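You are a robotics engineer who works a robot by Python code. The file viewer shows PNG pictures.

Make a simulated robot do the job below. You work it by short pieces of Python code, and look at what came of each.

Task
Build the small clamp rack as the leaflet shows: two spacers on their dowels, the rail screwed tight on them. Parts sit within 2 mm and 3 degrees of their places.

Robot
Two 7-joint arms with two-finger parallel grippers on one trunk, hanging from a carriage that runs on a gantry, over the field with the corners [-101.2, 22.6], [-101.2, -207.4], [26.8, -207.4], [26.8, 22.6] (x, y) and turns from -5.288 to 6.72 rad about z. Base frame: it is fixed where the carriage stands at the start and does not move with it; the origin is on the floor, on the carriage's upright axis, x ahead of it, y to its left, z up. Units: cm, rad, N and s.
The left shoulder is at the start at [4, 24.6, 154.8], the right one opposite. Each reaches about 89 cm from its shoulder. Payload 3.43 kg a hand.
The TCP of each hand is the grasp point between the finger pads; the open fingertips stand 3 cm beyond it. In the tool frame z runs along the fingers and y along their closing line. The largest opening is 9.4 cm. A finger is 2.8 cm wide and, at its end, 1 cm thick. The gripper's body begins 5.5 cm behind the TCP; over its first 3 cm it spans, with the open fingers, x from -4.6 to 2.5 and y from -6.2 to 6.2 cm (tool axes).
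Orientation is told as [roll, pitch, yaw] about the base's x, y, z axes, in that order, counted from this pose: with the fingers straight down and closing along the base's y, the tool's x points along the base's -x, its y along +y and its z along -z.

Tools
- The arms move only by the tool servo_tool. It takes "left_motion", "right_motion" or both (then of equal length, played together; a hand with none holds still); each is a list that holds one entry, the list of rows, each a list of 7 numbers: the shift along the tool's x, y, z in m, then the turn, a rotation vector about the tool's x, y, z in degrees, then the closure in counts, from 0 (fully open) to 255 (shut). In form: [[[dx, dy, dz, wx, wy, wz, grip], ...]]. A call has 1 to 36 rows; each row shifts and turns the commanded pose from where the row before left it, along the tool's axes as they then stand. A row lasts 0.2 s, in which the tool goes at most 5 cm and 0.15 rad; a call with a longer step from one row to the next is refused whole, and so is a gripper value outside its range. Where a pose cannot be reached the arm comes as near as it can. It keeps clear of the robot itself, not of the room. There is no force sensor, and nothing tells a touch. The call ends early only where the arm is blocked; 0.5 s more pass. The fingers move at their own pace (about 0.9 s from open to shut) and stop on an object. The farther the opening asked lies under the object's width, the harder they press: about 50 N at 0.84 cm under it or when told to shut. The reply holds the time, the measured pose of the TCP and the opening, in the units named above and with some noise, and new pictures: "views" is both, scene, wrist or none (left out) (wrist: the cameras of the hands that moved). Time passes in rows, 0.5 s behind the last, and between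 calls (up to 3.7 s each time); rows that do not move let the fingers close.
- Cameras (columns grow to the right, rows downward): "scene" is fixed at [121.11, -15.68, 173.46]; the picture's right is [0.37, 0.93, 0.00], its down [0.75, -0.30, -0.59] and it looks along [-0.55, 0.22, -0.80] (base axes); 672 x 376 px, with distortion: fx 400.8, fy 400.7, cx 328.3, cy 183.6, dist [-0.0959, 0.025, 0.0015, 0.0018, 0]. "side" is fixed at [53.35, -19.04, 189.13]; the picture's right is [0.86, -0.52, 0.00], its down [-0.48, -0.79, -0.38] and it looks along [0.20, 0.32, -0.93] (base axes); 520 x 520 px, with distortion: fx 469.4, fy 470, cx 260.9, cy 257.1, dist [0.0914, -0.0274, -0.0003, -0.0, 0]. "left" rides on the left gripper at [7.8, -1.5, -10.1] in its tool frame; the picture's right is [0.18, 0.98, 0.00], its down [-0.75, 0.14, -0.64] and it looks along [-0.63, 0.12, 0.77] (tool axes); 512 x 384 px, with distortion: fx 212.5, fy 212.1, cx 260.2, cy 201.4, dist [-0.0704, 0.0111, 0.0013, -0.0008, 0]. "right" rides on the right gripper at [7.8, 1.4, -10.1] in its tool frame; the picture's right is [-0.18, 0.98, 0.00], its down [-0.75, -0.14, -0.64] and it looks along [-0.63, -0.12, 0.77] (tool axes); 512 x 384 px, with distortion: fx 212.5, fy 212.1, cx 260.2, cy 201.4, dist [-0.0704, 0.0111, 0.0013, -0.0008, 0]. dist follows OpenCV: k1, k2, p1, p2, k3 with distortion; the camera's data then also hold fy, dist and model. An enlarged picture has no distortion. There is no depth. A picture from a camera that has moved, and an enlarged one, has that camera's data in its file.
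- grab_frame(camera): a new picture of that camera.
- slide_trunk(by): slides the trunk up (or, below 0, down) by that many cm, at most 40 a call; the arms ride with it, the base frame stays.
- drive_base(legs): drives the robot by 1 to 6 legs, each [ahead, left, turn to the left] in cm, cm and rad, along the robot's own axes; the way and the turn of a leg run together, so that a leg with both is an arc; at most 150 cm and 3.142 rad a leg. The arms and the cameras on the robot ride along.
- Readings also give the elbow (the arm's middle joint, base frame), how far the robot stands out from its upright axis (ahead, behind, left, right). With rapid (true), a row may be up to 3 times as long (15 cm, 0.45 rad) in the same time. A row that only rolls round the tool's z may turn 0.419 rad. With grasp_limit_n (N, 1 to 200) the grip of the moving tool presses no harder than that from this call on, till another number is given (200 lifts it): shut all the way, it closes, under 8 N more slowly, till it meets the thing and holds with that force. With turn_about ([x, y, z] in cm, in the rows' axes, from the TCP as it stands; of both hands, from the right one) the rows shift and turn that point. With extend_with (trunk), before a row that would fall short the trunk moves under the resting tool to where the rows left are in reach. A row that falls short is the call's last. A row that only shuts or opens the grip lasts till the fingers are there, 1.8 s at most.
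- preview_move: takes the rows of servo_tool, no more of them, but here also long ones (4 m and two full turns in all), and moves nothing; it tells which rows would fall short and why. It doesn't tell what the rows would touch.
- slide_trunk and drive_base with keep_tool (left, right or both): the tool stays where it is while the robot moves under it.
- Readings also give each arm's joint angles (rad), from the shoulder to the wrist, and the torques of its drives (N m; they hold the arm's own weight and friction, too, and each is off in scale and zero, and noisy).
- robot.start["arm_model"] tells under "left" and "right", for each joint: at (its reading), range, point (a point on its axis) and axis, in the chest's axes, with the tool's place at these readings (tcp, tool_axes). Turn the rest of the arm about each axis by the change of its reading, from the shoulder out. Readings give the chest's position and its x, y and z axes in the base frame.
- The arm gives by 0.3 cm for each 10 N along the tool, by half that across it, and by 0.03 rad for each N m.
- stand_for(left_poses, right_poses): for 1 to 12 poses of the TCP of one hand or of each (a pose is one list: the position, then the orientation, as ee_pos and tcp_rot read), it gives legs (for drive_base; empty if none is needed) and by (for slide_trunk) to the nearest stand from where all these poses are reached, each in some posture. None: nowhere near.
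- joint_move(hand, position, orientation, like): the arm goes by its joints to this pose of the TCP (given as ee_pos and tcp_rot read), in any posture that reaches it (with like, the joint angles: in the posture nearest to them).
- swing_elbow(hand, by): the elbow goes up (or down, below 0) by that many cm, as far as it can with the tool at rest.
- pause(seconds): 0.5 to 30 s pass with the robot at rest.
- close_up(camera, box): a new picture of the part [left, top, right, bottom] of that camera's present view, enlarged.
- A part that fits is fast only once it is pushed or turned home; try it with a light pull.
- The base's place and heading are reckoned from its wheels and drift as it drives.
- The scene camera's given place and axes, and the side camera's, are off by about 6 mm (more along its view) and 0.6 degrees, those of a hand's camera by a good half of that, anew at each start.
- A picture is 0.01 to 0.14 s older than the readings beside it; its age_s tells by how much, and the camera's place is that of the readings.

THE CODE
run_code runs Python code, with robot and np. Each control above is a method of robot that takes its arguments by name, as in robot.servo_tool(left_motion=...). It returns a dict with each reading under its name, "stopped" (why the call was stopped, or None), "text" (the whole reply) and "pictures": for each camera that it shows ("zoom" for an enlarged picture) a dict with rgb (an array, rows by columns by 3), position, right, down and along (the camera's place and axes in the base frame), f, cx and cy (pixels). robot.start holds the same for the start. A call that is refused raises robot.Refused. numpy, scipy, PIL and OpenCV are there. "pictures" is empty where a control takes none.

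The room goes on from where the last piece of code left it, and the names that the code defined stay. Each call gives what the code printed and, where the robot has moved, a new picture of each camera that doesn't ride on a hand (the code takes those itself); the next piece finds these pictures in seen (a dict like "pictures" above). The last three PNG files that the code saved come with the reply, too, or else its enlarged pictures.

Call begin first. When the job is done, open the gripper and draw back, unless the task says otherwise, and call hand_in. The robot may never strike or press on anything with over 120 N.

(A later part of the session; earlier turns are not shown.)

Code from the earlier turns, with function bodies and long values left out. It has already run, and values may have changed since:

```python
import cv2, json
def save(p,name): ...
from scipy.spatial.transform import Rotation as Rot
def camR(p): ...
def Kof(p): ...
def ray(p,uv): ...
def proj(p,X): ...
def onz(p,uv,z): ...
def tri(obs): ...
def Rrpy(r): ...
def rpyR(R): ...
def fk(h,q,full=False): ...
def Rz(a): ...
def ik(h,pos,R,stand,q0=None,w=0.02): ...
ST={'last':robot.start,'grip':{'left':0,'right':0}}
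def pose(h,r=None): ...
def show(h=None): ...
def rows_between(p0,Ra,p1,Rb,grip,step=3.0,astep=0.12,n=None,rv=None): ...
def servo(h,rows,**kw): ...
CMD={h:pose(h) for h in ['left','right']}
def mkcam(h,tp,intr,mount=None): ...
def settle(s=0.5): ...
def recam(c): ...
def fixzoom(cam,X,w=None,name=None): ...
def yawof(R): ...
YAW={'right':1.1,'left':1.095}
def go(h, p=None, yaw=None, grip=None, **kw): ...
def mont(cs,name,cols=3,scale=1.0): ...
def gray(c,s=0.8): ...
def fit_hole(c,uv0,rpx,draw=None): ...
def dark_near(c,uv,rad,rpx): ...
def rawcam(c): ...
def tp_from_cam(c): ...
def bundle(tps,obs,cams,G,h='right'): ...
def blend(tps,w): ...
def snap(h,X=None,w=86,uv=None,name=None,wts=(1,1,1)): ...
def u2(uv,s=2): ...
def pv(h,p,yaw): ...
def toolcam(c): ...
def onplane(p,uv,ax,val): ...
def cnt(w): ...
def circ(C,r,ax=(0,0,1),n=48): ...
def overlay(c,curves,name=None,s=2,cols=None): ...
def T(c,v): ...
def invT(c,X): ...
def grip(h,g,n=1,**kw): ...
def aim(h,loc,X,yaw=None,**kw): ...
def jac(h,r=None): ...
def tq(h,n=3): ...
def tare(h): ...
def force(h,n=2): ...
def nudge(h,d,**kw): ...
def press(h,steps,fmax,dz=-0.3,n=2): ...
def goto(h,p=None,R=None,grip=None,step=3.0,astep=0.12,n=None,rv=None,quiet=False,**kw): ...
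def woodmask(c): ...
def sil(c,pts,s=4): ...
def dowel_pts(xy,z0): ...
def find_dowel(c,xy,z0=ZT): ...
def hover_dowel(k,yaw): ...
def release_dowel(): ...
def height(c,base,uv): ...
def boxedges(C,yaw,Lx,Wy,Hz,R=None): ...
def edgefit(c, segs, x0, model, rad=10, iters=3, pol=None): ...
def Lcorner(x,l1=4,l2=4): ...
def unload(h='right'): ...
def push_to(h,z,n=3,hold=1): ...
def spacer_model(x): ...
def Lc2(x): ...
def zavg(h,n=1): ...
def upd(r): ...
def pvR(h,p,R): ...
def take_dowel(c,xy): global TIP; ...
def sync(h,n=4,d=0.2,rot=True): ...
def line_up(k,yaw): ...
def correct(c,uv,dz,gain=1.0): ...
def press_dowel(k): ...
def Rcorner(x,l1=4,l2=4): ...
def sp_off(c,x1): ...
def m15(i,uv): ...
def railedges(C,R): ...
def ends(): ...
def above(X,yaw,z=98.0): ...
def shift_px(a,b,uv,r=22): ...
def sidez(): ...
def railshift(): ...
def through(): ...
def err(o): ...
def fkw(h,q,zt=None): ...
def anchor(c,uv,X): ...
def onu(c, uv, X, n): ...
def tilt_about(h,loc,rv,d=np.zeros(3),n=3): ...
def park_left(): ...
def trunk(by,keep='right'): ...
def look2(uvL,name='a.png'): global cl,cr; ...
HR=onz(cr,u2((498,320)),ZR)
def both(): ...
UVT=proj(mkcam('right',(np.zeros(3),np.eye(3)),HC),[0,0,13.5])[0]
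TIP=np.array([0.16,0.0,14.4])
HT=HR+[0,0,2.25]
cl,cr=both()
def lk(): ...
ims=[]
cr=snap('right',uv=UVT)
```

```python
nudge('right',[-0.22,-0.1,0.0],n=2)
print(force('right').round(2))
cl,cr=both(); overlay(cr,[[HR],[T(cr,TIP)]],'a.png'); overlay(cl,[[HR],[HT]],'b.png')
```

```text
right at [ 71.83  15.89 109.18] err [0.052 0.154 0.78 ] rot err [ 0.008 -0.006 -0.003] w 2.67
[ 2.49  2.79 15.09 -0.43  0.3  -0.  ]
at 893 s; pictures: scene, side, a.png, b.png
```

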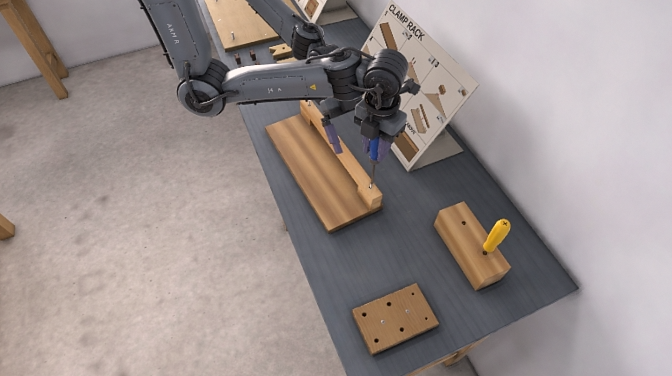

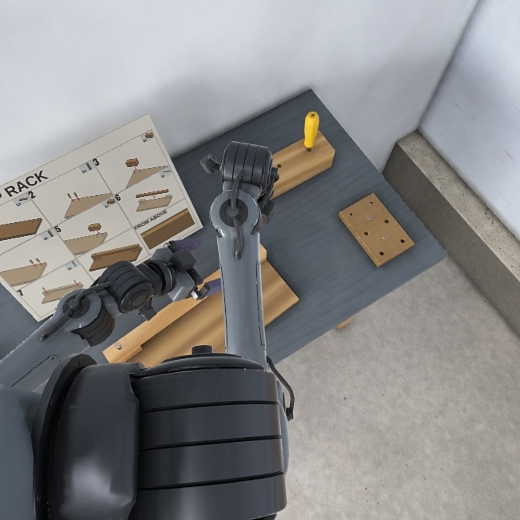

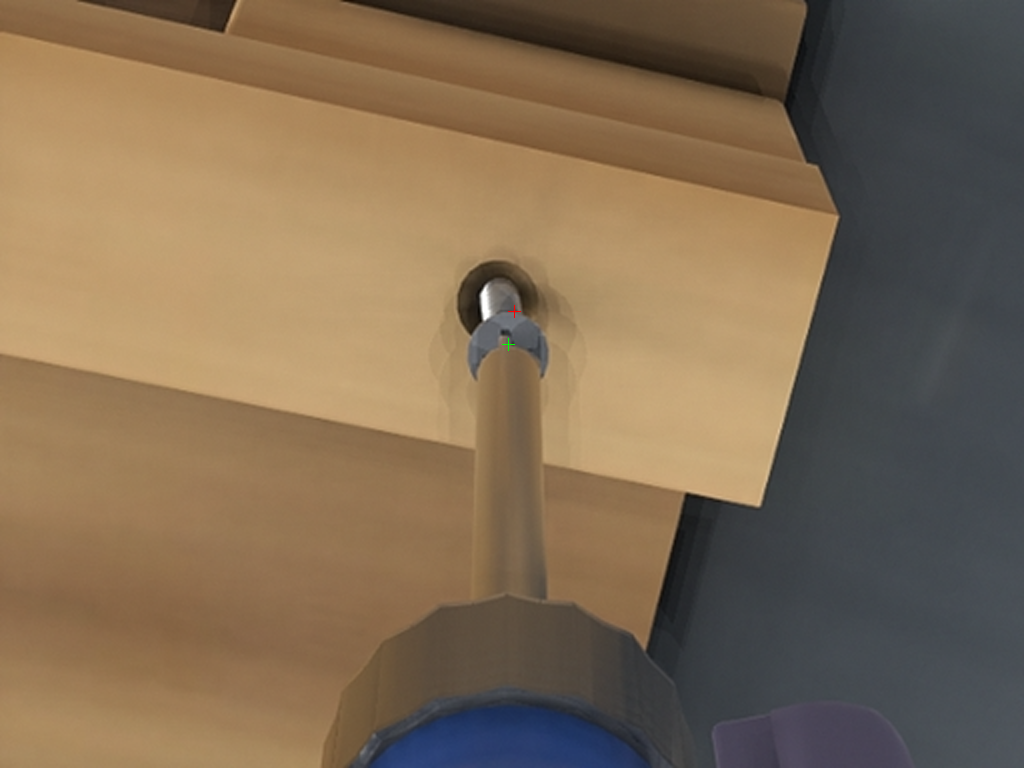

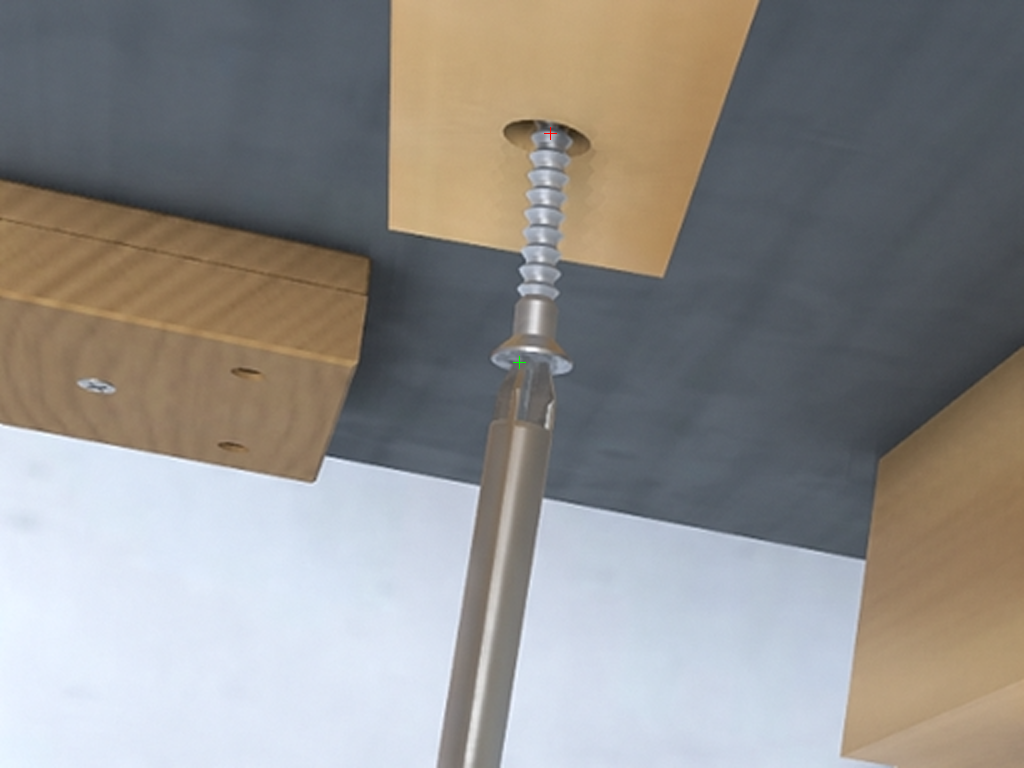

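```python
def tipcmd(): 
    p,R=CMD['right']; return p+R@TIP
def turn(yaw1,d=(0,0,0),astep=0.14,**kw):
    h='right'; X0=tipcmd(); X1=X0+np.array(d,float); y0=YAW[h]
    n=max(1,int(np.ceil(abs(yaw1-y0)/astep))); rows=[]; p,R=CMD[h]
    for k in range(1,n+1):
        Rk=Rrpy([0,0,y0+(yaw1-y0)*k/n]); pk=X0+(X1-X0)*k/n-Rk@TIP
        rows+=rows_between(p,R,pk,Rk,ST['grip'][h],n=1); p,R=pk,Rk
    r=servo(h,rows,**kw); CMD[h]=(p,R); YAW[h]=yaw1
    bad=[l for l in r['text'].split('\n') if 'out of reach' in l or 'short' in l or 'blocked' in l]
    if r.get('stopped') or bad:
        print('!!',r['text']); pm,Rm=pose(h); CMD[h]=(pm,Rm); YAW[h]=YAW[h]+((rpyR(Rm)[2]-YAW[h]+np.pi)%(2*np.pi)-np.pi); raise RuntimeError('move fell short')
    return r
def stat(tag=''):
    p,R=pose('right'); F=force('right',0); er=Rot.from_matrix(R@CMD['right'][1].T).as_rotvec()
    print(tag,'yaw %.2f'%YAW['right'],'z %.2f lag %.2f'%(p[2],p[2]-CMD['right'][0][2]),'tip',(p+R@TIP).round(2),'rot',er.round(3),'F',F[:3].round(1),'J7',ST['last']['right_joint torques'][6],'w',ST['last']['right_grip_width'])
turn(-1.07,[-0.08,-0.15,0]); stat()
ims=[lk()]
for yw in [-1.5,-2.0,-2.35]:
    turn(yw); stat(); ims.append(lk())
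for yw in [-2.15,-1.95,-1.75,-1.55]:
    turn(yw); stat(); ims.append(lk())
mont(ims,'a.png',cols=4)
```

```text
yaw -1.07 z 109.18 lag 0.78 tip [71.89 16.07 94.78] rot [ 0.011 -0.007 -0.003] F [ 2.1  4.1 14.4] J7 -0.08 w 2.67
 yaw -1.50 z 109.23 lag 0.83 tip [71.87 16.03 94.83] rot [ 0.004 -0.005 -0.003] F [ 0.2  1.6 14.1] J7 -0.05 w 2.67
 yaw -2.00 z 109.21 lag 0.81 tip [71.9  15.97 94.81] rot [ 0.002 -0.005  0.003] F [-1.   2.9 13.2] J7 -0.03 w 2.67
 yaw -2.35 z 109.06 lag 0.66 tip [71.86 15.96 94.66] rot [ 0.007 -0.004  0.   ] F [-2.1  3.  12. ] J7 0.02 w 2.67
 yaw -2.15 z 109.06 lag 0.66 tip [71.86 15.97 94.66] rot [ 0.008 -0.004 -0.002] F [-0.5  3.3 12.2] J7 -0.07 w 2.67
 yaw -1.95 z 109.04 lag 0.64 tip [71.91 16.   94.64] rot [ 0.006 -0.012 -0.002] F [-0.5  1.5 12.6] J7 -0.02 w 2.67
 yaw -1.75 z 109.07 lag 0.67 tip [71.96 16.   94.67] rot [ 0.01  -0.007 -0.   ] F [-1.4  0.2 14. ] J7 -0.06 w 2.67
 yaw -1.55 z 109.13 lag 0.73 tip [71.9  16.   94.73] rot [ 0.008 -0.005 -0.003] F [ 1.2  3.4 13.1] J7 -0.06 w 2.67
at 901 s; pictures: scene, side, a.png
```

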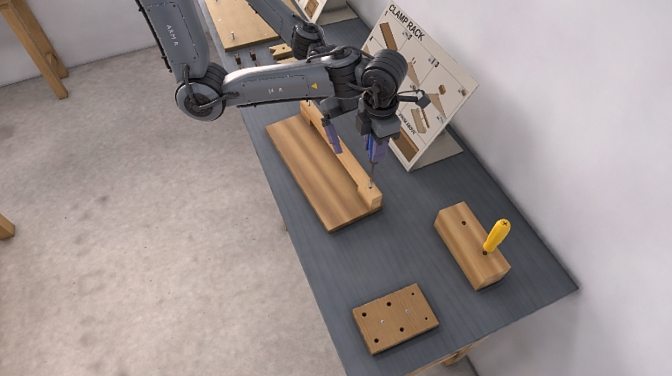

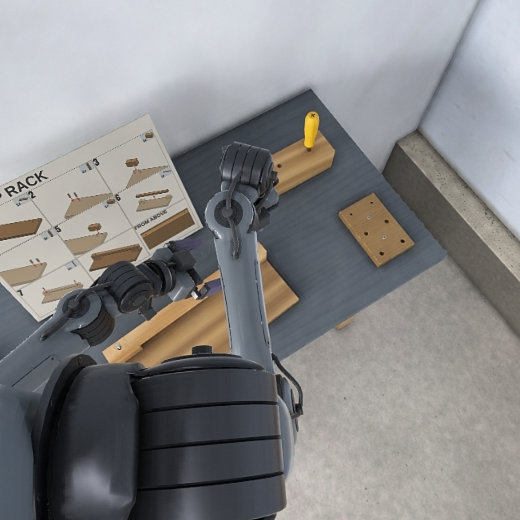

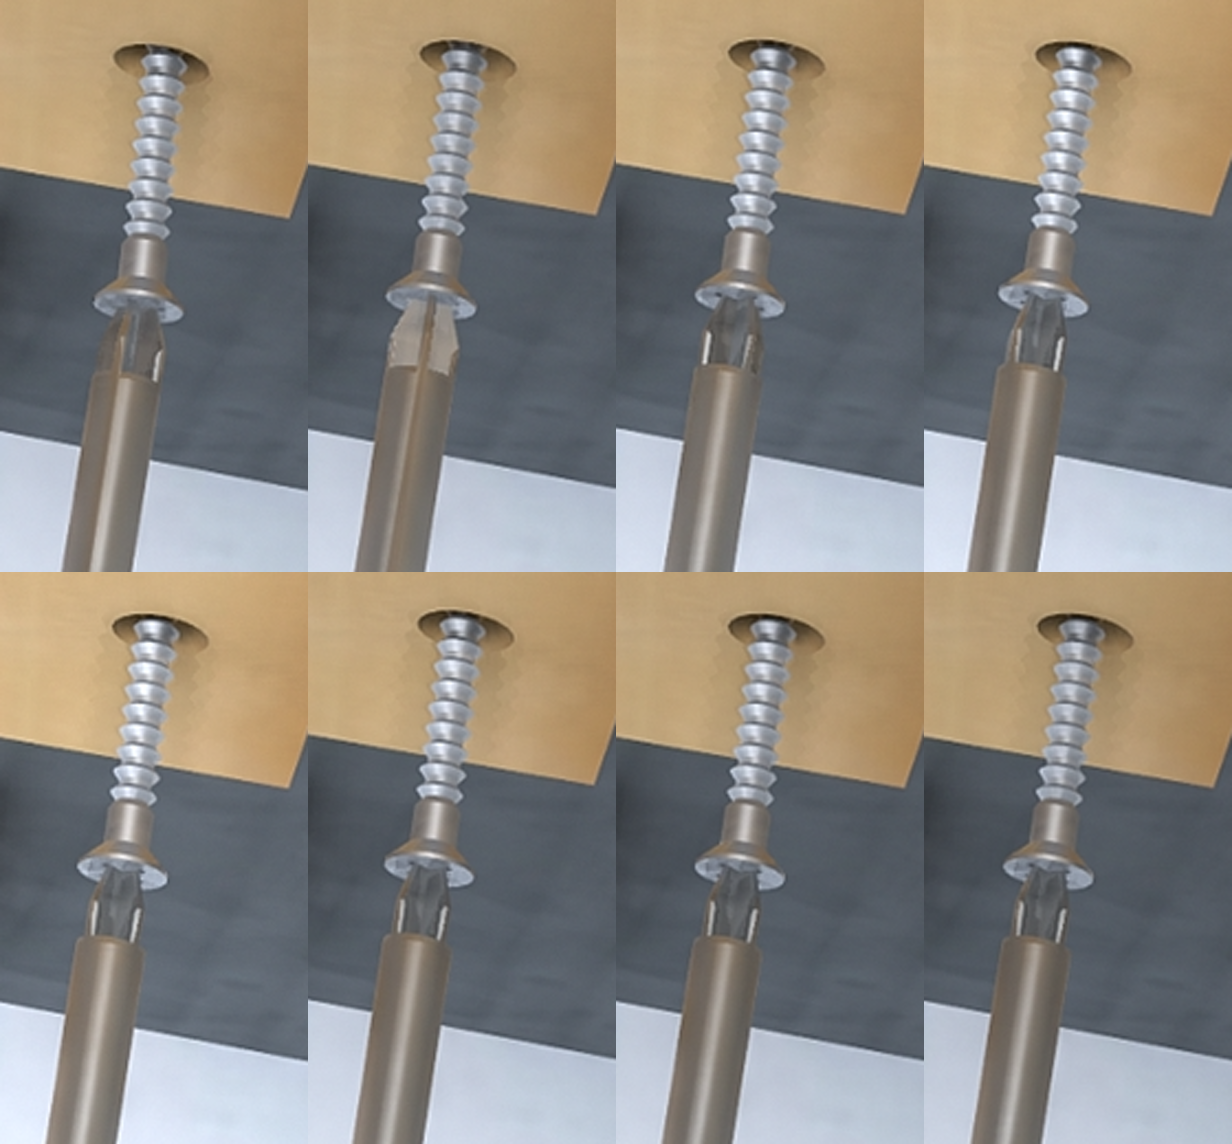

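```python
YA,YB=0.6,-2.35
LOG=[]
def stroke(dz=-0.085,dxy=(0,0)):
    turn(YA,[dxy[0],dxy[1],0]); stat('back')
    turn(YB,[0,0,dz]); stat('fwd ')
    LOG.append((pose('right')[0][2],CMD['right'][0][2],ST['last']['right_joint torques'][6]))
ims=[]
for i in range(4):
    stroke(); ims.append(lk())
mont(ims,'a.png',cols=4)
```

```text
back yaw 0.60 z 109.04 lag 0.64 tip [71.87 16.06 94.64] rot [ 0.01  -0.01  -0.004] F [ 2.9 -0.8 12.2] J7 -0.05 w 2.67
fwd  yaw -2.35 z 109.02 lag 0.70 tip [71.88 16.07 94.62] rot [ 0.014 -0.009  0.002] F [-1.5  2.9 10.4] J7 0.05 w 2.67
back yaw 0.60 z 108.95 lag 0.63 tip [71.94 15.97 94.55] rot [ 0.011 -0.011 -0.002] F [3.7 0.4 8.1] J7 -0.08 w 2.67
fwd  yaw -2.35 z 108.89 lag 0.66 tip [71.89 16.   94.5 ] rot [ 0.014 -0.011  0.004] F [-1.9  3.6  8.6] J7 0.04 w 2.67
back yaw 0.60 z 108.95 lag 0.72 tip [71.91 15.96 94.55] rot [ 0.014 -0.004 -0.005] F [ 4.9 -0.6  6.1] J7 0.01 w 2.67
fwd  yaw -2.35 z 108.78 lag 0.63 tip [71.81 16.07 94.38] rot [ 0.014 -0.008  0.006] F [-0.6  5.8  5.5] J7 0.09 w 2.67
back yaw 0.60 z 108.71 lag 0.56 tip [71.93 16.12 94.31] rot [ 0.014 -0.01   0.   ] F [5.6 2.7 3.9] J7 -0.05 w 2.67
fwd  yaw -2.35 z 108.87 lag 0.81 tip [71.84 15.98 94.47] rot [ 0.011 -0.005  0.005] F [-0.9  5.3  5.3] J7 0.01 w 2.67
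at 939 s; pictures: scene, side, a.png
```

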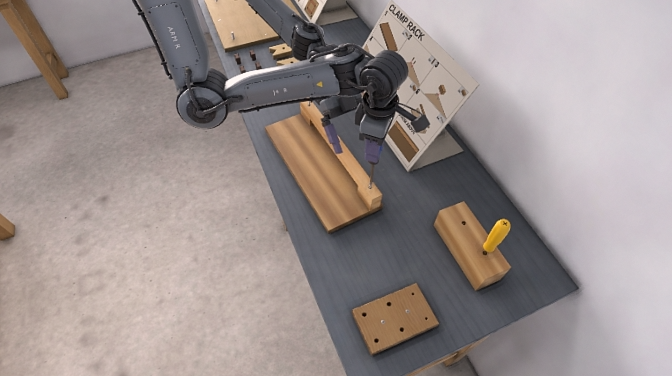

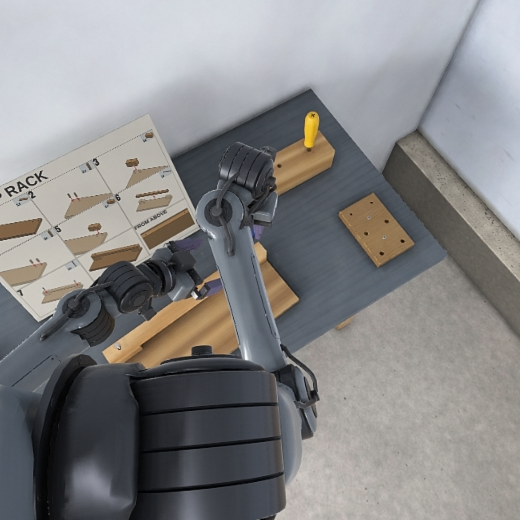

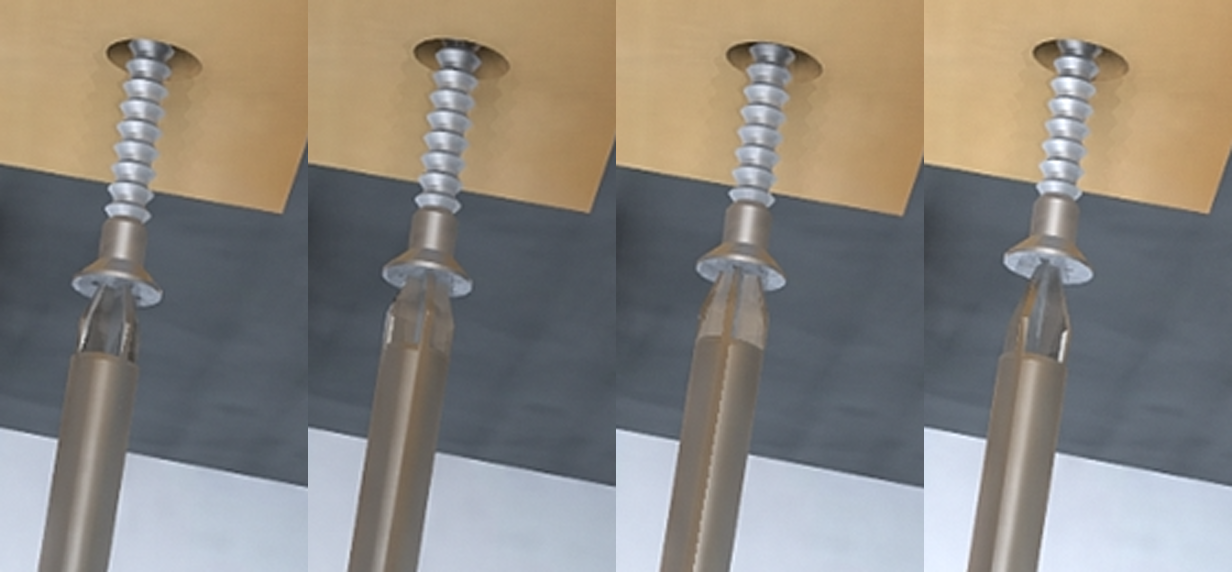

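```python
r=turn(-1.07,[0,0,0]); print(r['text'])
nudge('right',[0,0,1.9],n=3)
sync('right',6)
print(CMD['right'][0], tipcmd())
def zm(n=5):
    return np.mean([ (settle(0.5), pose('right')[0])[1] for i in range(n)],0)
a=zm(); im0=lk()
for i in range(3): servo('right',[[0,0,-0.00004,0,0,0,255.]]*36)
b=zm(); im1=lk(); print(a,b,b-a)
mont([im0,im1],'a.png',cols=2)
```

```text
clock: 941.1
left_ee_pos: [60.97, 15.98, 101.6]
left_tcp_rot: [0.009, -0.85, 0.101]
left_grip_width: 9.38
left_joint angles: [-0.044, -0.155, -0.721, 1.377, -0.117, -0.627, -0.222]
left_joint torques: [5.25, -7.98, -1.04, 8.21, -0.39, 0.68, -0.05]
left_elbow: [13.04, 3.3, 121.33]
right_ee_pos: [71.83, 15.6, 108.61]
right_tcp_rot: [0.012, 0.006, -1.075]
right_grip_width: 2.67
right_joint angles: [0.002, 0.084, 0.0, 1.84, 0.311, -1.84, 1.868]
right_joint torques: [7.88, 1.44, -1.63, 7.36, 0.04, -0.87, -0.09]
right_elbow: [54.2, -15.25, 120.98]
right joints allow a turn about the tool's z of: [1.571, -1.92]
trunk travel left (down, up): [-78.0, 0.1]
robot x, y, heading: [26.15, -9.1, 1.095]
stands out: [50.7, 9.4, 31.2, 34.1]
chest position: [26.21, -8.99, 154.7]
chest axes: [[0.4581, 0.8889, 0.0005], [-0.8889, 0.4581, 0.0], [-0.0003, -0.0004, 1.0]]
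right at [ 71.78  15.5  110.35] err [ 0.082 -0.086  0.39 ] rot err [-0.004 -0.     0.002] w 2.67
sync [ 0.02  -0.114  0.478] [0.038 0.024 0.112] [-0.004 -0.     0.002]
[ 71.698  15.586 109.96 ] [71.622 15.726 95.56 ]
[ 71.694  15.56  109.95 ] [ 71.69  15.56 109.95] [-0.004  0.     0.   ]
at 973 s; pictures: scene, side, a.png
```

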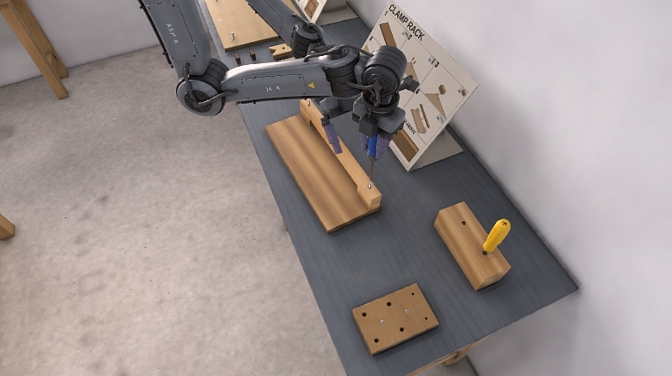

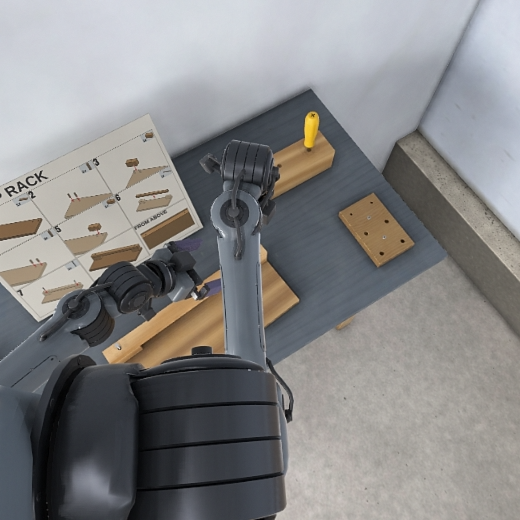

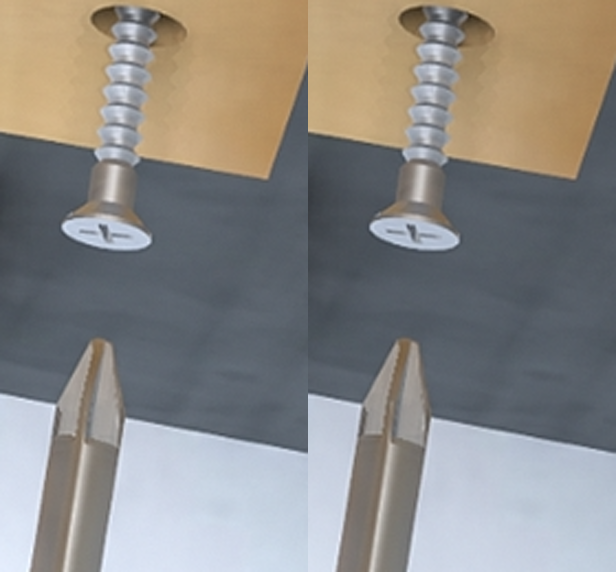

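```python
def qrows(p,R,targets,g):
    # targets: list of (p,R); returns rows quantised to 0.1 mm / 0.01 deg, and the pose they lead to
    rows=[]
    for pk,Rk in targets:
        d=np.round(R.T@(pk-p)/100,4); w=np.round(np.degrees(Rot.from_matrix(R.T@Rk).as_rotvec()),2)
        rows.append([*map(float,d),*map(float,w),float(g)]); p=p+R@d*100; R=R@Rot.from_rotvec(np.radians(w)).as_matrix()
    return rows,p,R
XT=[None]
def turn(yaw1,d=(0,0,0),astep=0.14,n=None,**kw):
    h='right'; X0=tipcmd(); X1=X0+np.array(d,float); y0=YAW[h]
    n=n or max(1,int(np.ceil(abs(yaw1-y0)/astep))); tg=[]
    for k in range(1,n+1):
        Rk=Rrpy([0,0,y0+(yaw1-y0)*k/n]); tg.append((X0+(X1-X0)*k/n-Rk@TIP,Rk))
    rows,p,R=qrows(*CMD[h],tg,ST['grip'][h])
    r=servo(h,rows,**kw); CMD[h]=(p,R); YAW[h]=yaw1
    bad=[l for l in r['text'].split('\n') if 'out of reach' in l or 'short' in l or 'blocked' in l]
    if r.get('stopped') or bad:
        print('!!',r['text']); pm,Rm=pose(h); CMD[h]=(pm,Rm); YAW[h]=YAW[h]+((rpyR(Rm)[2]-YAW[h]+np.pi)%(2*np.pi)-np.pi); raise RuntimeError('move fell short')
    return r
def tipto(X,yaw=None,n=None): return turn(YAW['right'] if yaw is None else yaw,np.array(X)-tipcmd(),n=n)
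tipto(HR+[0.02,-0.02,2.3],n=2); stat()
cl,cr=both(); overlay(cr,[[HR],[T(cr,TIP)]],'a.png'); overlay(cl,[[HR],[HR+[0,0,1.9]]],'b.png')
```

```text
yaw -1.07 z 109.61 lag -0.14 tip [71.98 16.04 95.21] rot [0.007 0.003 0.001] F [1.  1.  1.2] J7 -0.1 w 2.67
at 974 s; pictures: scene, side, a.png, b.png
```

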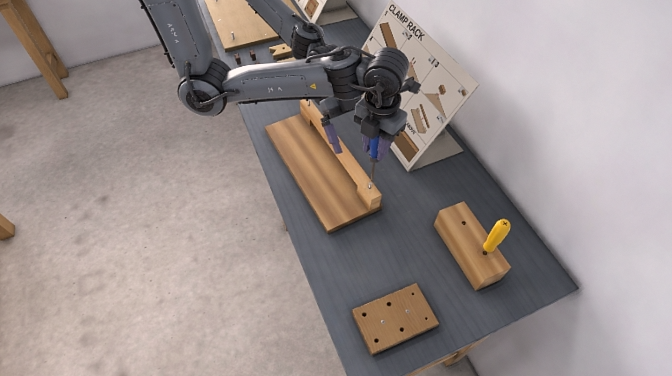

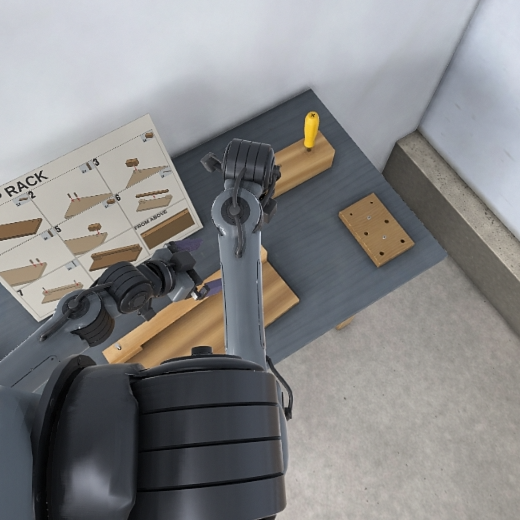

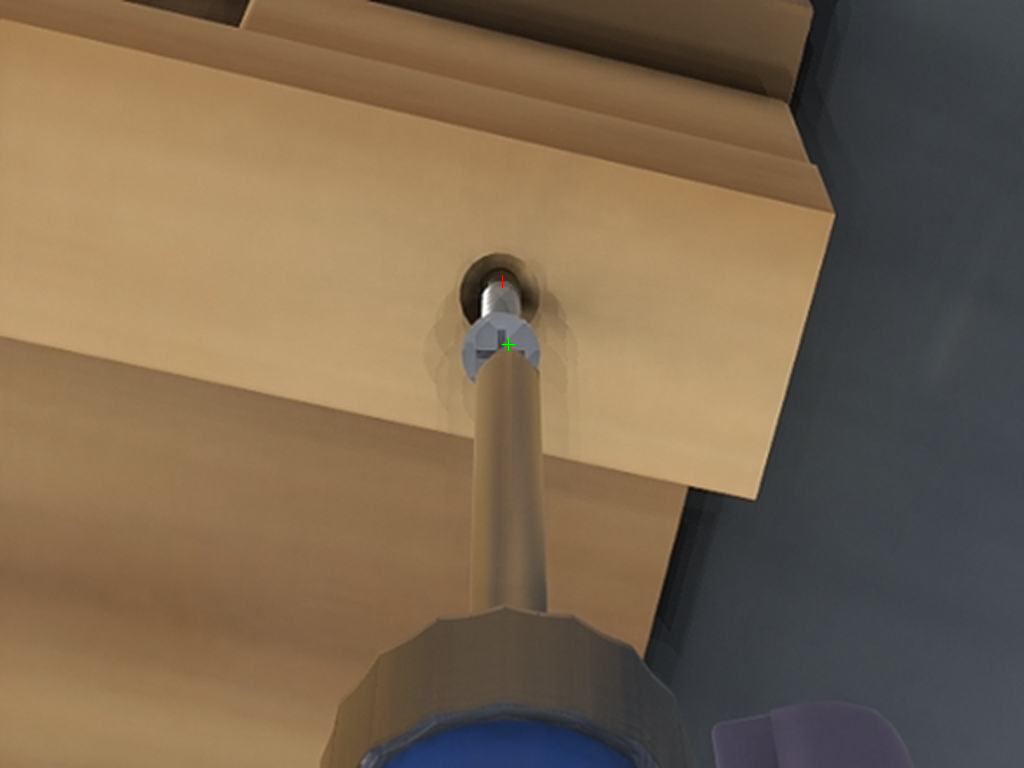

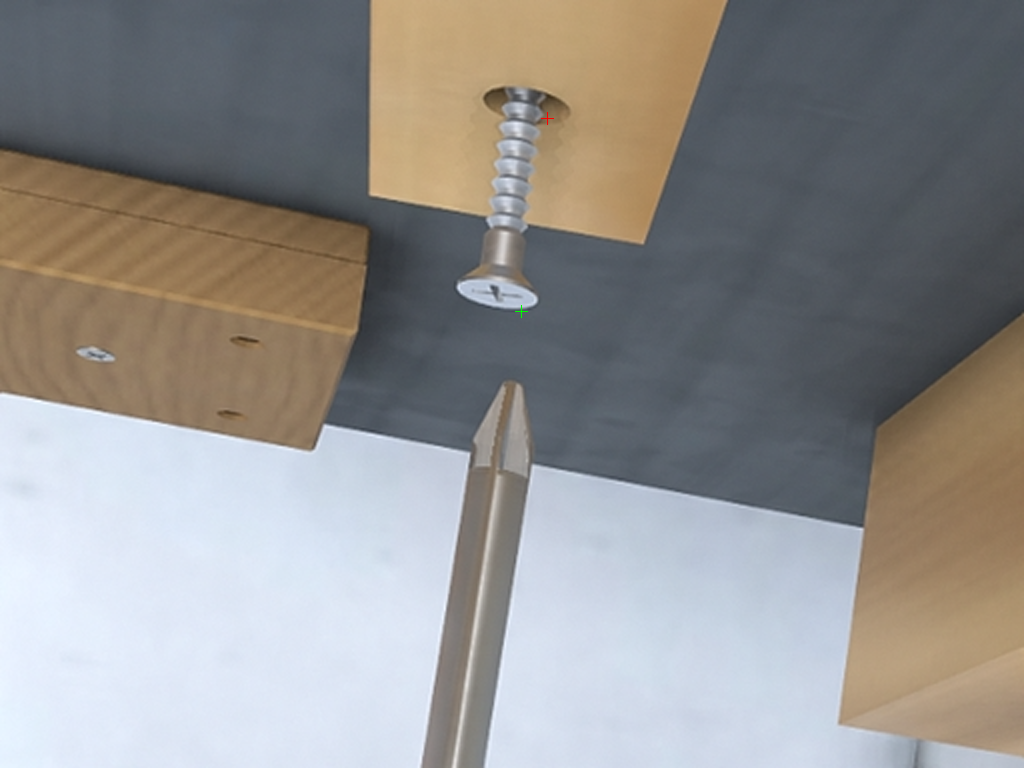

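```python
RO=[]
for yw in [-2.35,-1.47,-0.7,0.1,0.6,-1.07]:
    turn(yw); stat()
    c=snap('left',HR+[0,0,2.6],w=86); RO.append(c)
mont([cv2.resize(c['rgb'][110:300,180:320],None,fx=3,fy=3,interpolation=cv2.INTER_CUBIC) for c in RO],'ro.png',cols=3)
```

```text
yaw -2.35 z 109.69 lag -0.06 tip [72.16 16.03 95.29] rot [ 0.006 -0.003 -0.005] F [-2.2  1.5 -0.6] J7 -0.01 w 2.67
 yaw -1.47 z 109.62 lag -0.13 tip [71.96 16.03 95.22] rot [ 0.003  0.002 -0.008] F [-0.8  1.6  0.5] J7 0.0 w 2.67
 yaw -0.70 z 109.79 lag 0.04 tip [71.8  16.04 95.39] rot [ 0.008  0.004 -0.004] F [ 0.1 -1.3  0.3] J7 -0.02 w 2.67
 yaw 0.10 z 109.67 lag -0.08 tip [71.88 16.   95.27] rot [ 0.007 -0.    -0.   ] F [ 1.9 -1.9 -0.5] J7 0.01 w 2.67
 yaw 0.60 z 109.57 lag -0.18 tip [71.98 15.89 95.17] rot [ 0.004  0.004 -0.005] F [ 3.  -2.9 -0.8] J7 -0.09 w 2.67
 yaw -1.07 z 109.66 lag -0.09 tip [72.06 16.09 95.26] rot [ 0.003 -0.002  0.002] F [-0.  -0.   1.1] J7 -0.03 w 2.67
at 985 s; pictures: scene, side, ro.png
```

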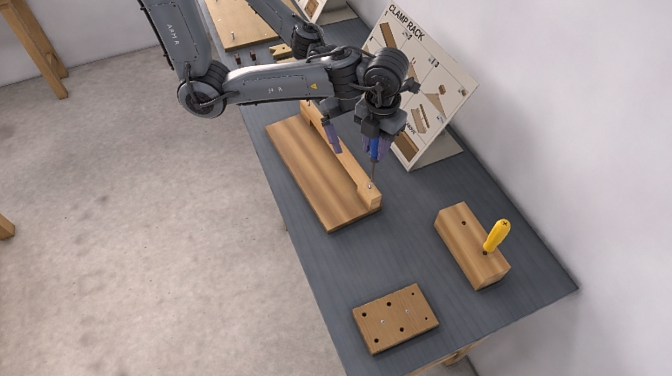

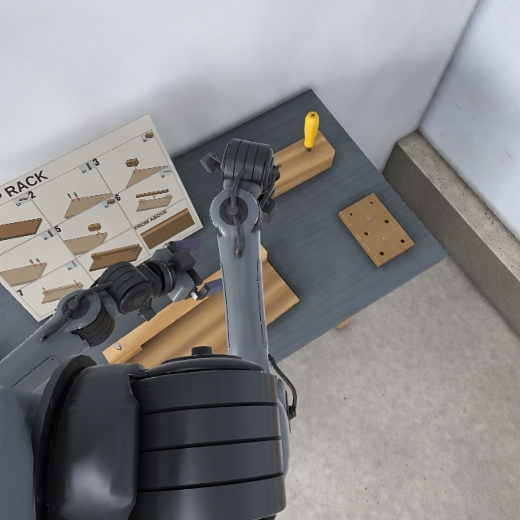

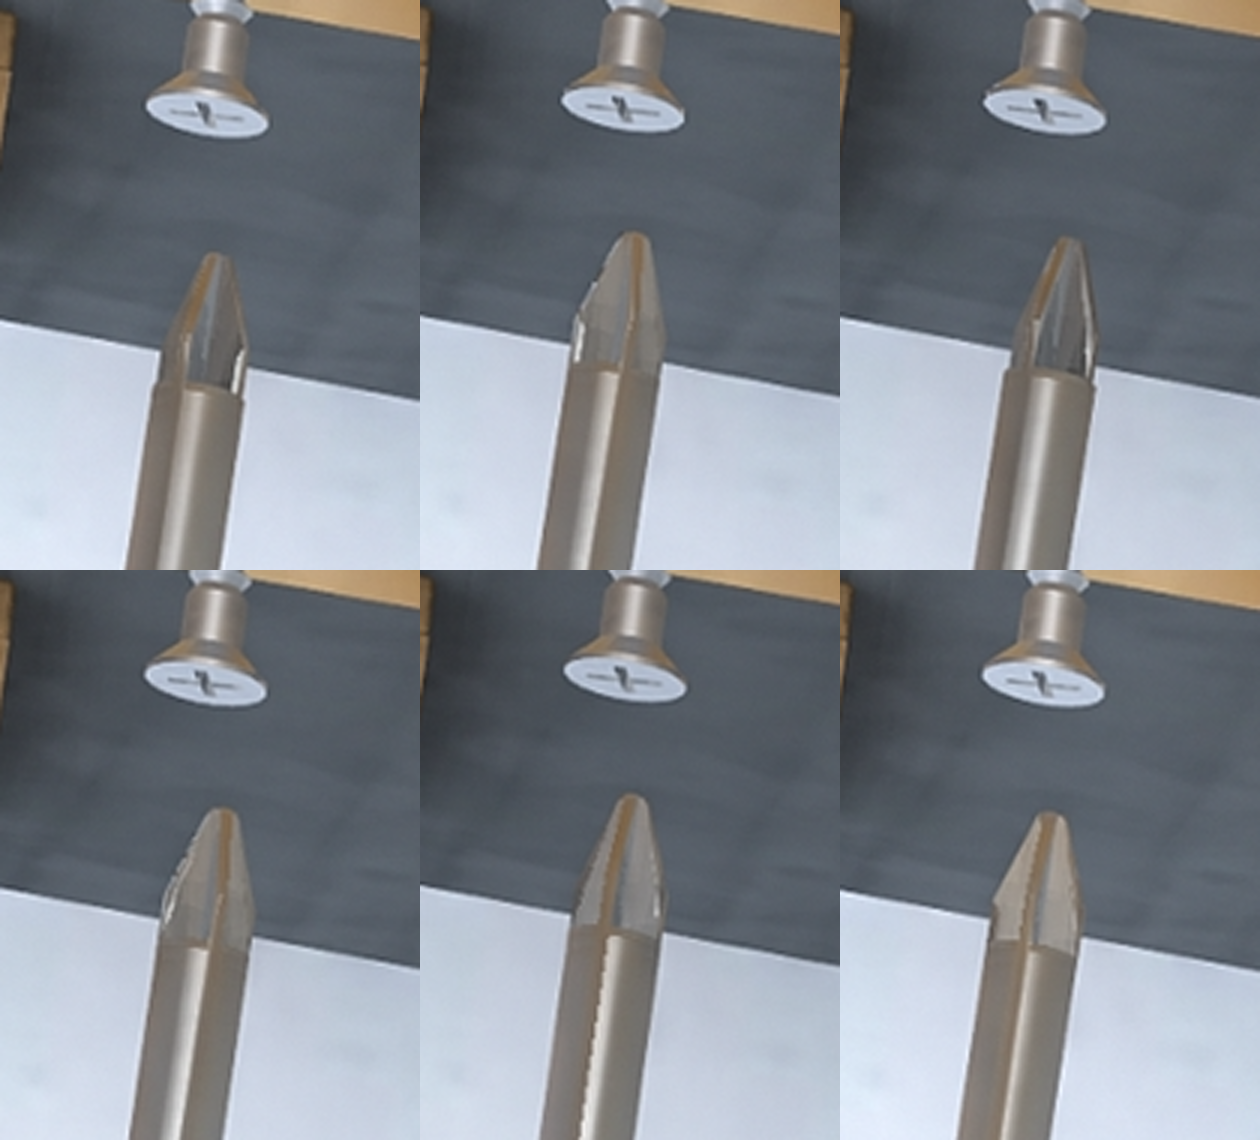

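```python
TIP=np.array([0.16,0.0,14.0])
turn(-0.97,[-0.05,-0.17,-0.4],n=3); stat(); ims=[lk()]
for dz in [-0.4,-0.35,-0.35]:
    turn(-0.97,[0,0,dz],n=2); stat(); ims.append(lk())
mont(ims,'a.png',cols=4)
cr=snap('right',uv=UVT); overlay(cr,[[HR],[T(cr,TIP)]],'b.png')
```

```text
yaw -0.97 z 109.27 lag -0.08 tip [71.9  15.88 95.27] rot [ 0.004 -0.001 -0.003] F [0.5 1.2 0.8] J7 -0.05 w 2.67
 yaw -0.97 z 108.70 lag -0.25 tip [71.98 15.95 94.7 ] rot [ 0.004 -0.001 -0.003] F [0.8 0.9 1.3] J7 -0.06 w 2.67
 yaw -0.97 z 108.73 lag 0.13 tip [71.82 15.74 94.73] rot [ 0.004 -0.001 -0.003] F [-1.1 -1.   4.8] J7 -0.07 w 2.67
 yaw -0.97 z 108.71 lag 0.46 tip [71.84 15.76 94.71] rot [ 0.002  0.001 -0.003] F [-1.9 -2.  12.1] J7 -0.09 w 2.67
at 988 s; pictures: scene, side, a.png, b.png
```

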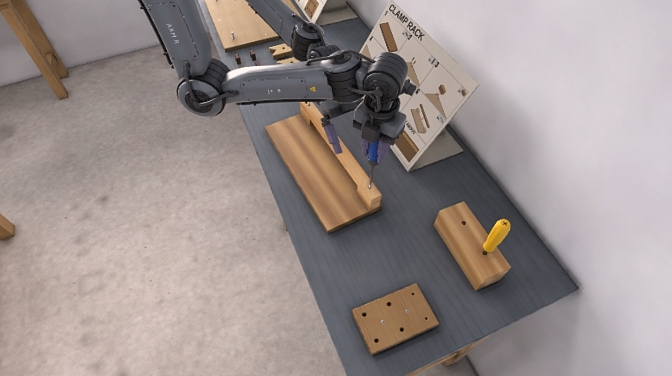

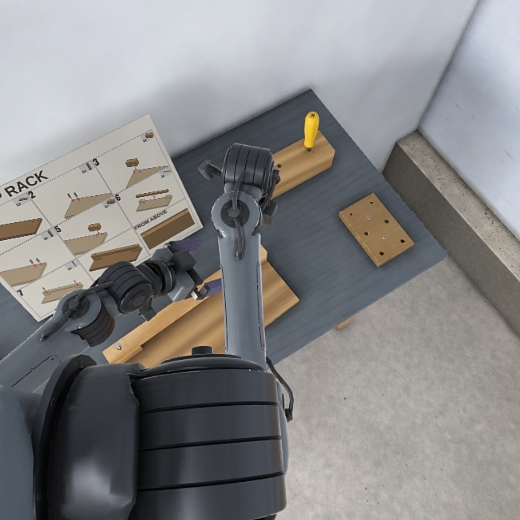

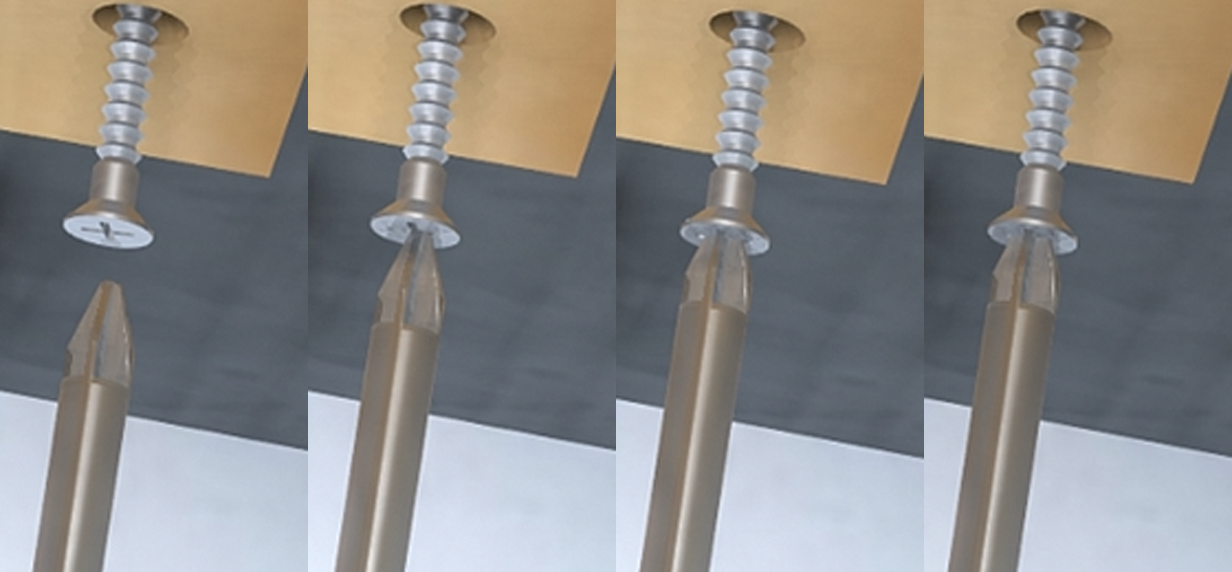

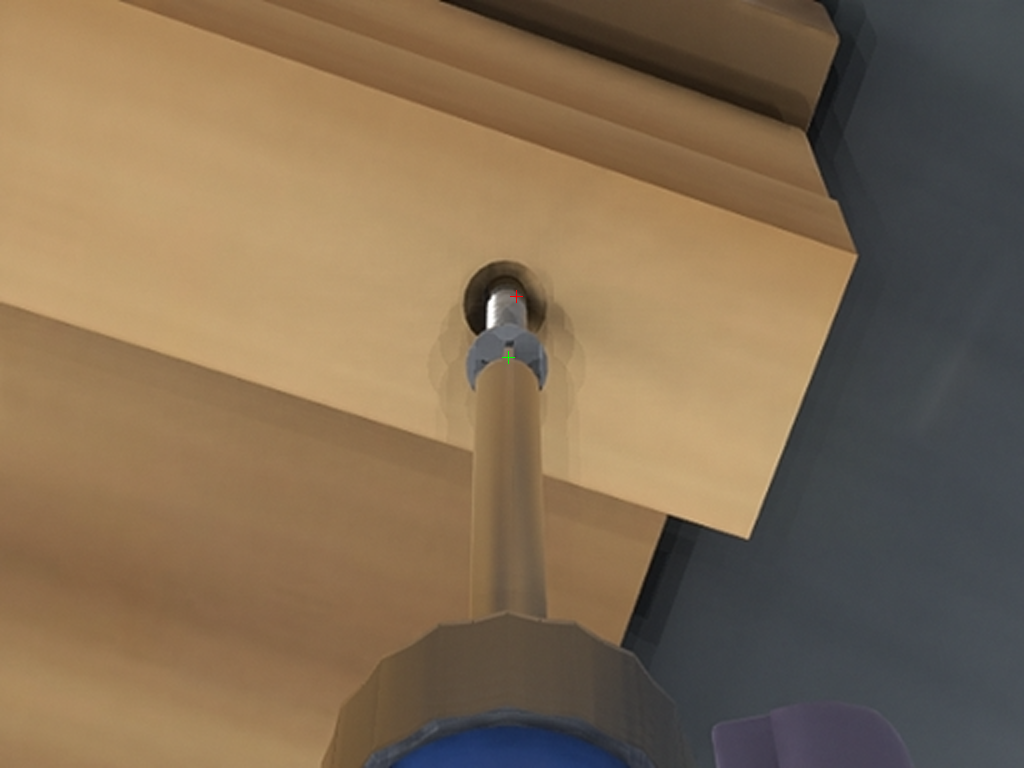

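```python
FT=20.
def fest():
    p,R=pose('right'); return 0.6*force('right',0)[2]+0.4*25*(p[2]-CMD['right'][0][2]+0.05)
def corr(): return float(np.clip(-(FT-fest())/25*0.7,-0.3,0.3))
def stroke(feed=-0.08,dxy=(0,0),yb=None):
    turn(YA,[dxy[0],dxy[1],corr()]); stat('back')
    turn(YB if yb is None else yb,[0,0,feed+corr()]); stat('fwd ')
    LOG.append((pose('right')[0][2],CMD['right'][0][2],ST['last']['right_joint torques'][6]))
def lk(X=None):
    c=snap('left',(HR if X is None else X)+[0,0,2.6],w=86); return cv2.resize(c['rgb'][25:255,190:330],None,fx=1.8,fy=1.8,interpolation=cv2.INTER_CUBIC)
turn(YAW['right'],[-0.1,-0.12,-0.3],n=2); stat()
ims=[]
for i in range(5):
    stroke(); ims.append(lk())
mont(ims,'a.png',cols=5)
cr=snap('right',uv=UVT); overlay(cr,[[HR],[T(cr,TIP)]],'b.png')
```

```text
yaw -0.97 z 108.70 lag 0.75 tip [71.84 15.78 94.7 ] rot [ 0.004 -0.001 -0.004] F [ 1.2  0.8 17.1] J7 0.01 w 2.67
back yaw 0.60 z 108.61 lag 0.71 tip [71.87 15.74 94.61] rot [ 0.006  0.002 -0.007] F [ 0.1 -4.9 16.7] J7 -0.03 w 2.69
fwd  yaw -2.35 z 108.45 lag 0.70 tip [71.95 15.85 94.45] rot [0.001 0.004 0.007] F [-3.6 -1.7 16.4] J7 0.14 w 2.69
back yaw 0.60 z 108.26 lag 0.58 tip [71.92 15.93 94.26] rot [ 0.004  0.006 -0.004] F [ 4.3 -1.  15.4] J7 0.0 w 2.69
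fwd  yaw -2.35 z 108.26 lag 0.78 tip [72.04 15.78 94.26] rot [0.001 0.004 0.007] F [-4.4 -1.4 21.7] J7 0.1 w 2.69
back yaw 0.60 z 108.21 lag 0.69 tip [71.73 15.92 94.21] rot [0.007 0.004 0.   ] F [ 1.6 -3.7 15.2] J7 -0.08 w 2.69
fwd  yaw -2.35 z 108.12 lag 0.78 tip [72.03 15.8  94.12] rot [0.008 0.005 0.003] F [-1.5  1.4 18.3] J7 0.11 w 2.69
back yaw 0.60 z 108.04 lag 0.72 tip [71.93 15.93 94.04] rot [ 0.008  0.003 -0.002] F [ 1.8 -1.4 17.6] J7 -0.14 w 2.69
fwd  yaw -2.35 z 107.79 lag 0.60 tip [71.98 15.92 93.79] rot [0.004 0.004 0.004] F [-4.  -0.1 18.1] J7 0.15 w 2.69
back yaw 0.60 z 107.88 lag 0.76 tip [71.94 15.79 93.88] rot [ 0.003  0.002 -0.003] F [ 2.3 -1.6 17.6] J7 -0.1 w 2.69
fwd  yaw -2.35 z 107.68 lag 0.68 tip [71.98 15.82 93.68] rot [0.004 0.003 0.007] F [-3.9 -1.  18.8] J7 0.19 w 2.69
at 1034 s; pictures: scene, side, a.png, b.png
```

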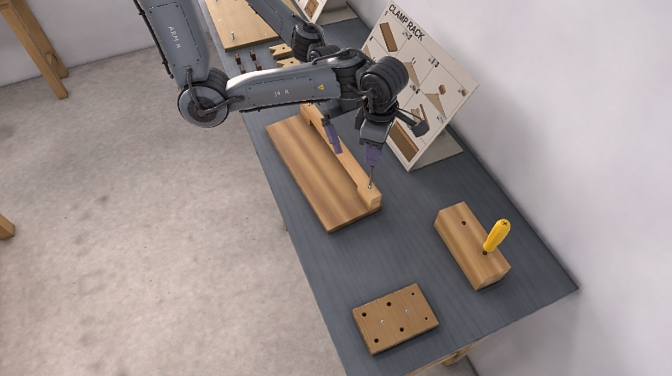

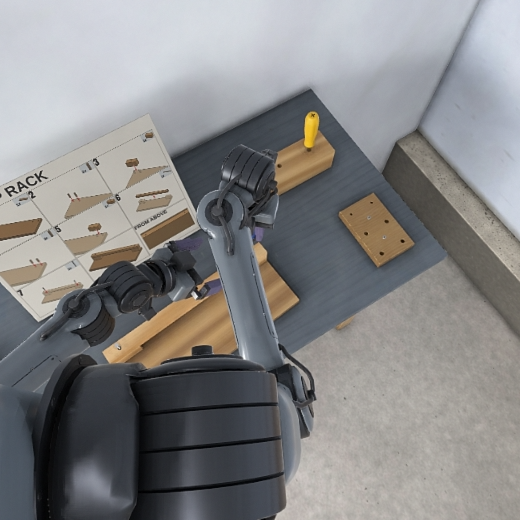

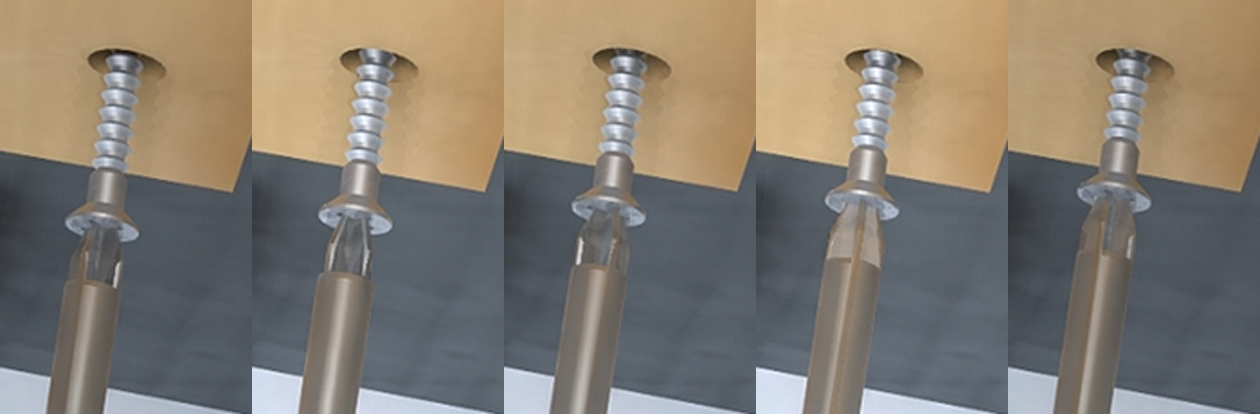

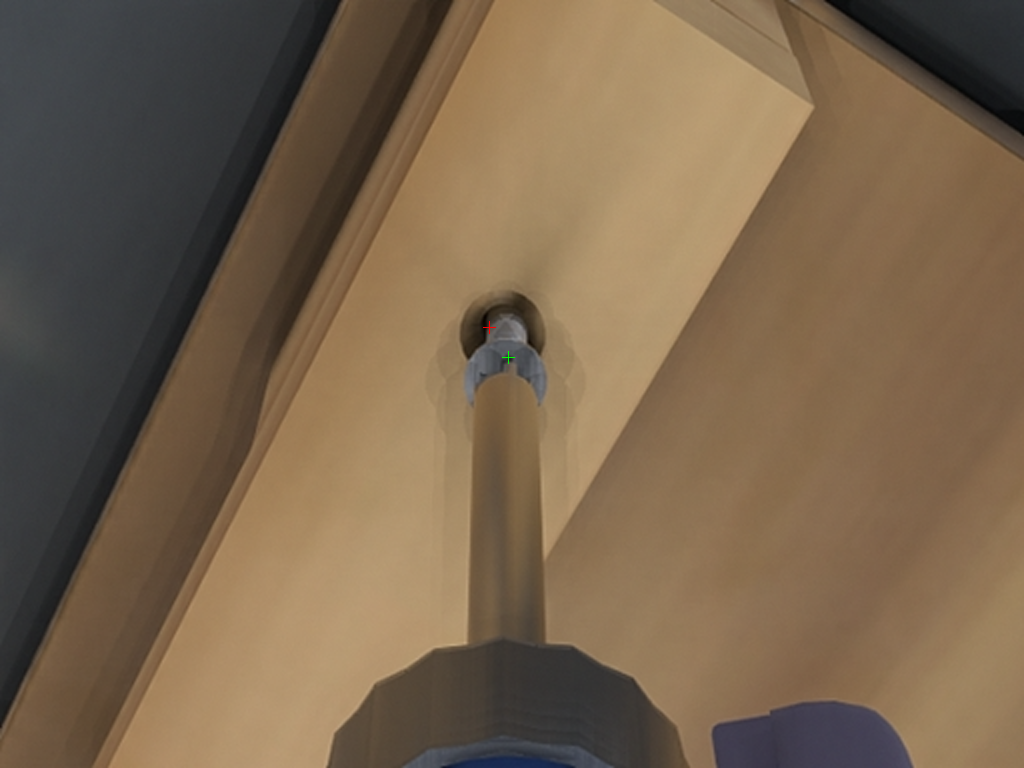

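```python
ims=[]
for i in range(5):
    stroke(); ims.append(lk())
mont(ims,'a.png',cols=5)
cr=snap('right',uv=UVT); overlay(cr,[[HR],[T(cr,TIP)]],'b.png')
c=snap('right',name='c.png')
```

```text
back yaw 0.60 z 107.71 lag 0.75 tip [71.84 15.88 93.71] rot [ 0.005  0.006 -0.001] F [ 2.7 -2.8 18.4] J7 0.02 w 2.69
fwd  yaw -2.35 z 107.54 lag 0.69 tip [71.9  15.91 93.54] rot [0.008 0.001 0.006] F [-3.9 -2.1 19.7] J7 0.25 w 2.69
back yaw 0.60 z 107.60 lag 0.77 tip [71.97 15.83 93.6 ] rot [ 0.002  0.005 -0.003] F [ 3.6  0.4 17.3] J7 -0.05 w 2.69
fwd  yaw -2.35 z 107.53 lag 0.82 tip [72.02 15.84 93.53] rot [0.007 0.003 0.007] F [-4.3 -2.  22.5] J7 0.14 w 2.69
back yaw 0.60 z 107.49 lag 0.72 tip [71.9  15.73 93.49] rot [ 0.002  0.005 -0.002] F [-0.5 -4.1 18.7] J7 -0.02 w 2.69
fwd  yaw -2.35 z 107.48 lag 0.82 tip [71.98 15.89 93.48] rot [0.005 0.002 0.006] F [-3.8 -0.2 19.6] J7 0.24 w 2.69
back yaw 0.60 z 107.45 lag 0.78 tip [71.81 15.92 93.45] rot [ 0.008  0.006 -0.007] F [ 1.7 -0.6 17.8] J7 -0.13 w 2.69
fwd  yaw -2.35 z 107.41 lag 0.85 tip [72.01 15.93 93.41] rot [0.005 0.001 0.007] F [-4.1 -0.7 21.4] J7 0.28 w 2.69
back yaw 0.60 z 107.33 lag 0.72 tip [71.9  15.69 93.33] rot [-0.001  0.004 -0.002] F [ 0.5 -2.7 17.4] J7 -0.08 w 2.69
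fwd  yaw -2.35 z 107.33 lag 0.85 tip [71.87 15.75 93.33] rot [0.005 0.006 0.011] F [-3.3 -2.1 19.2] J7 0.28 w 2.69
at 1083 s; pictures: scene, side, a.png, b.png, c.png
```

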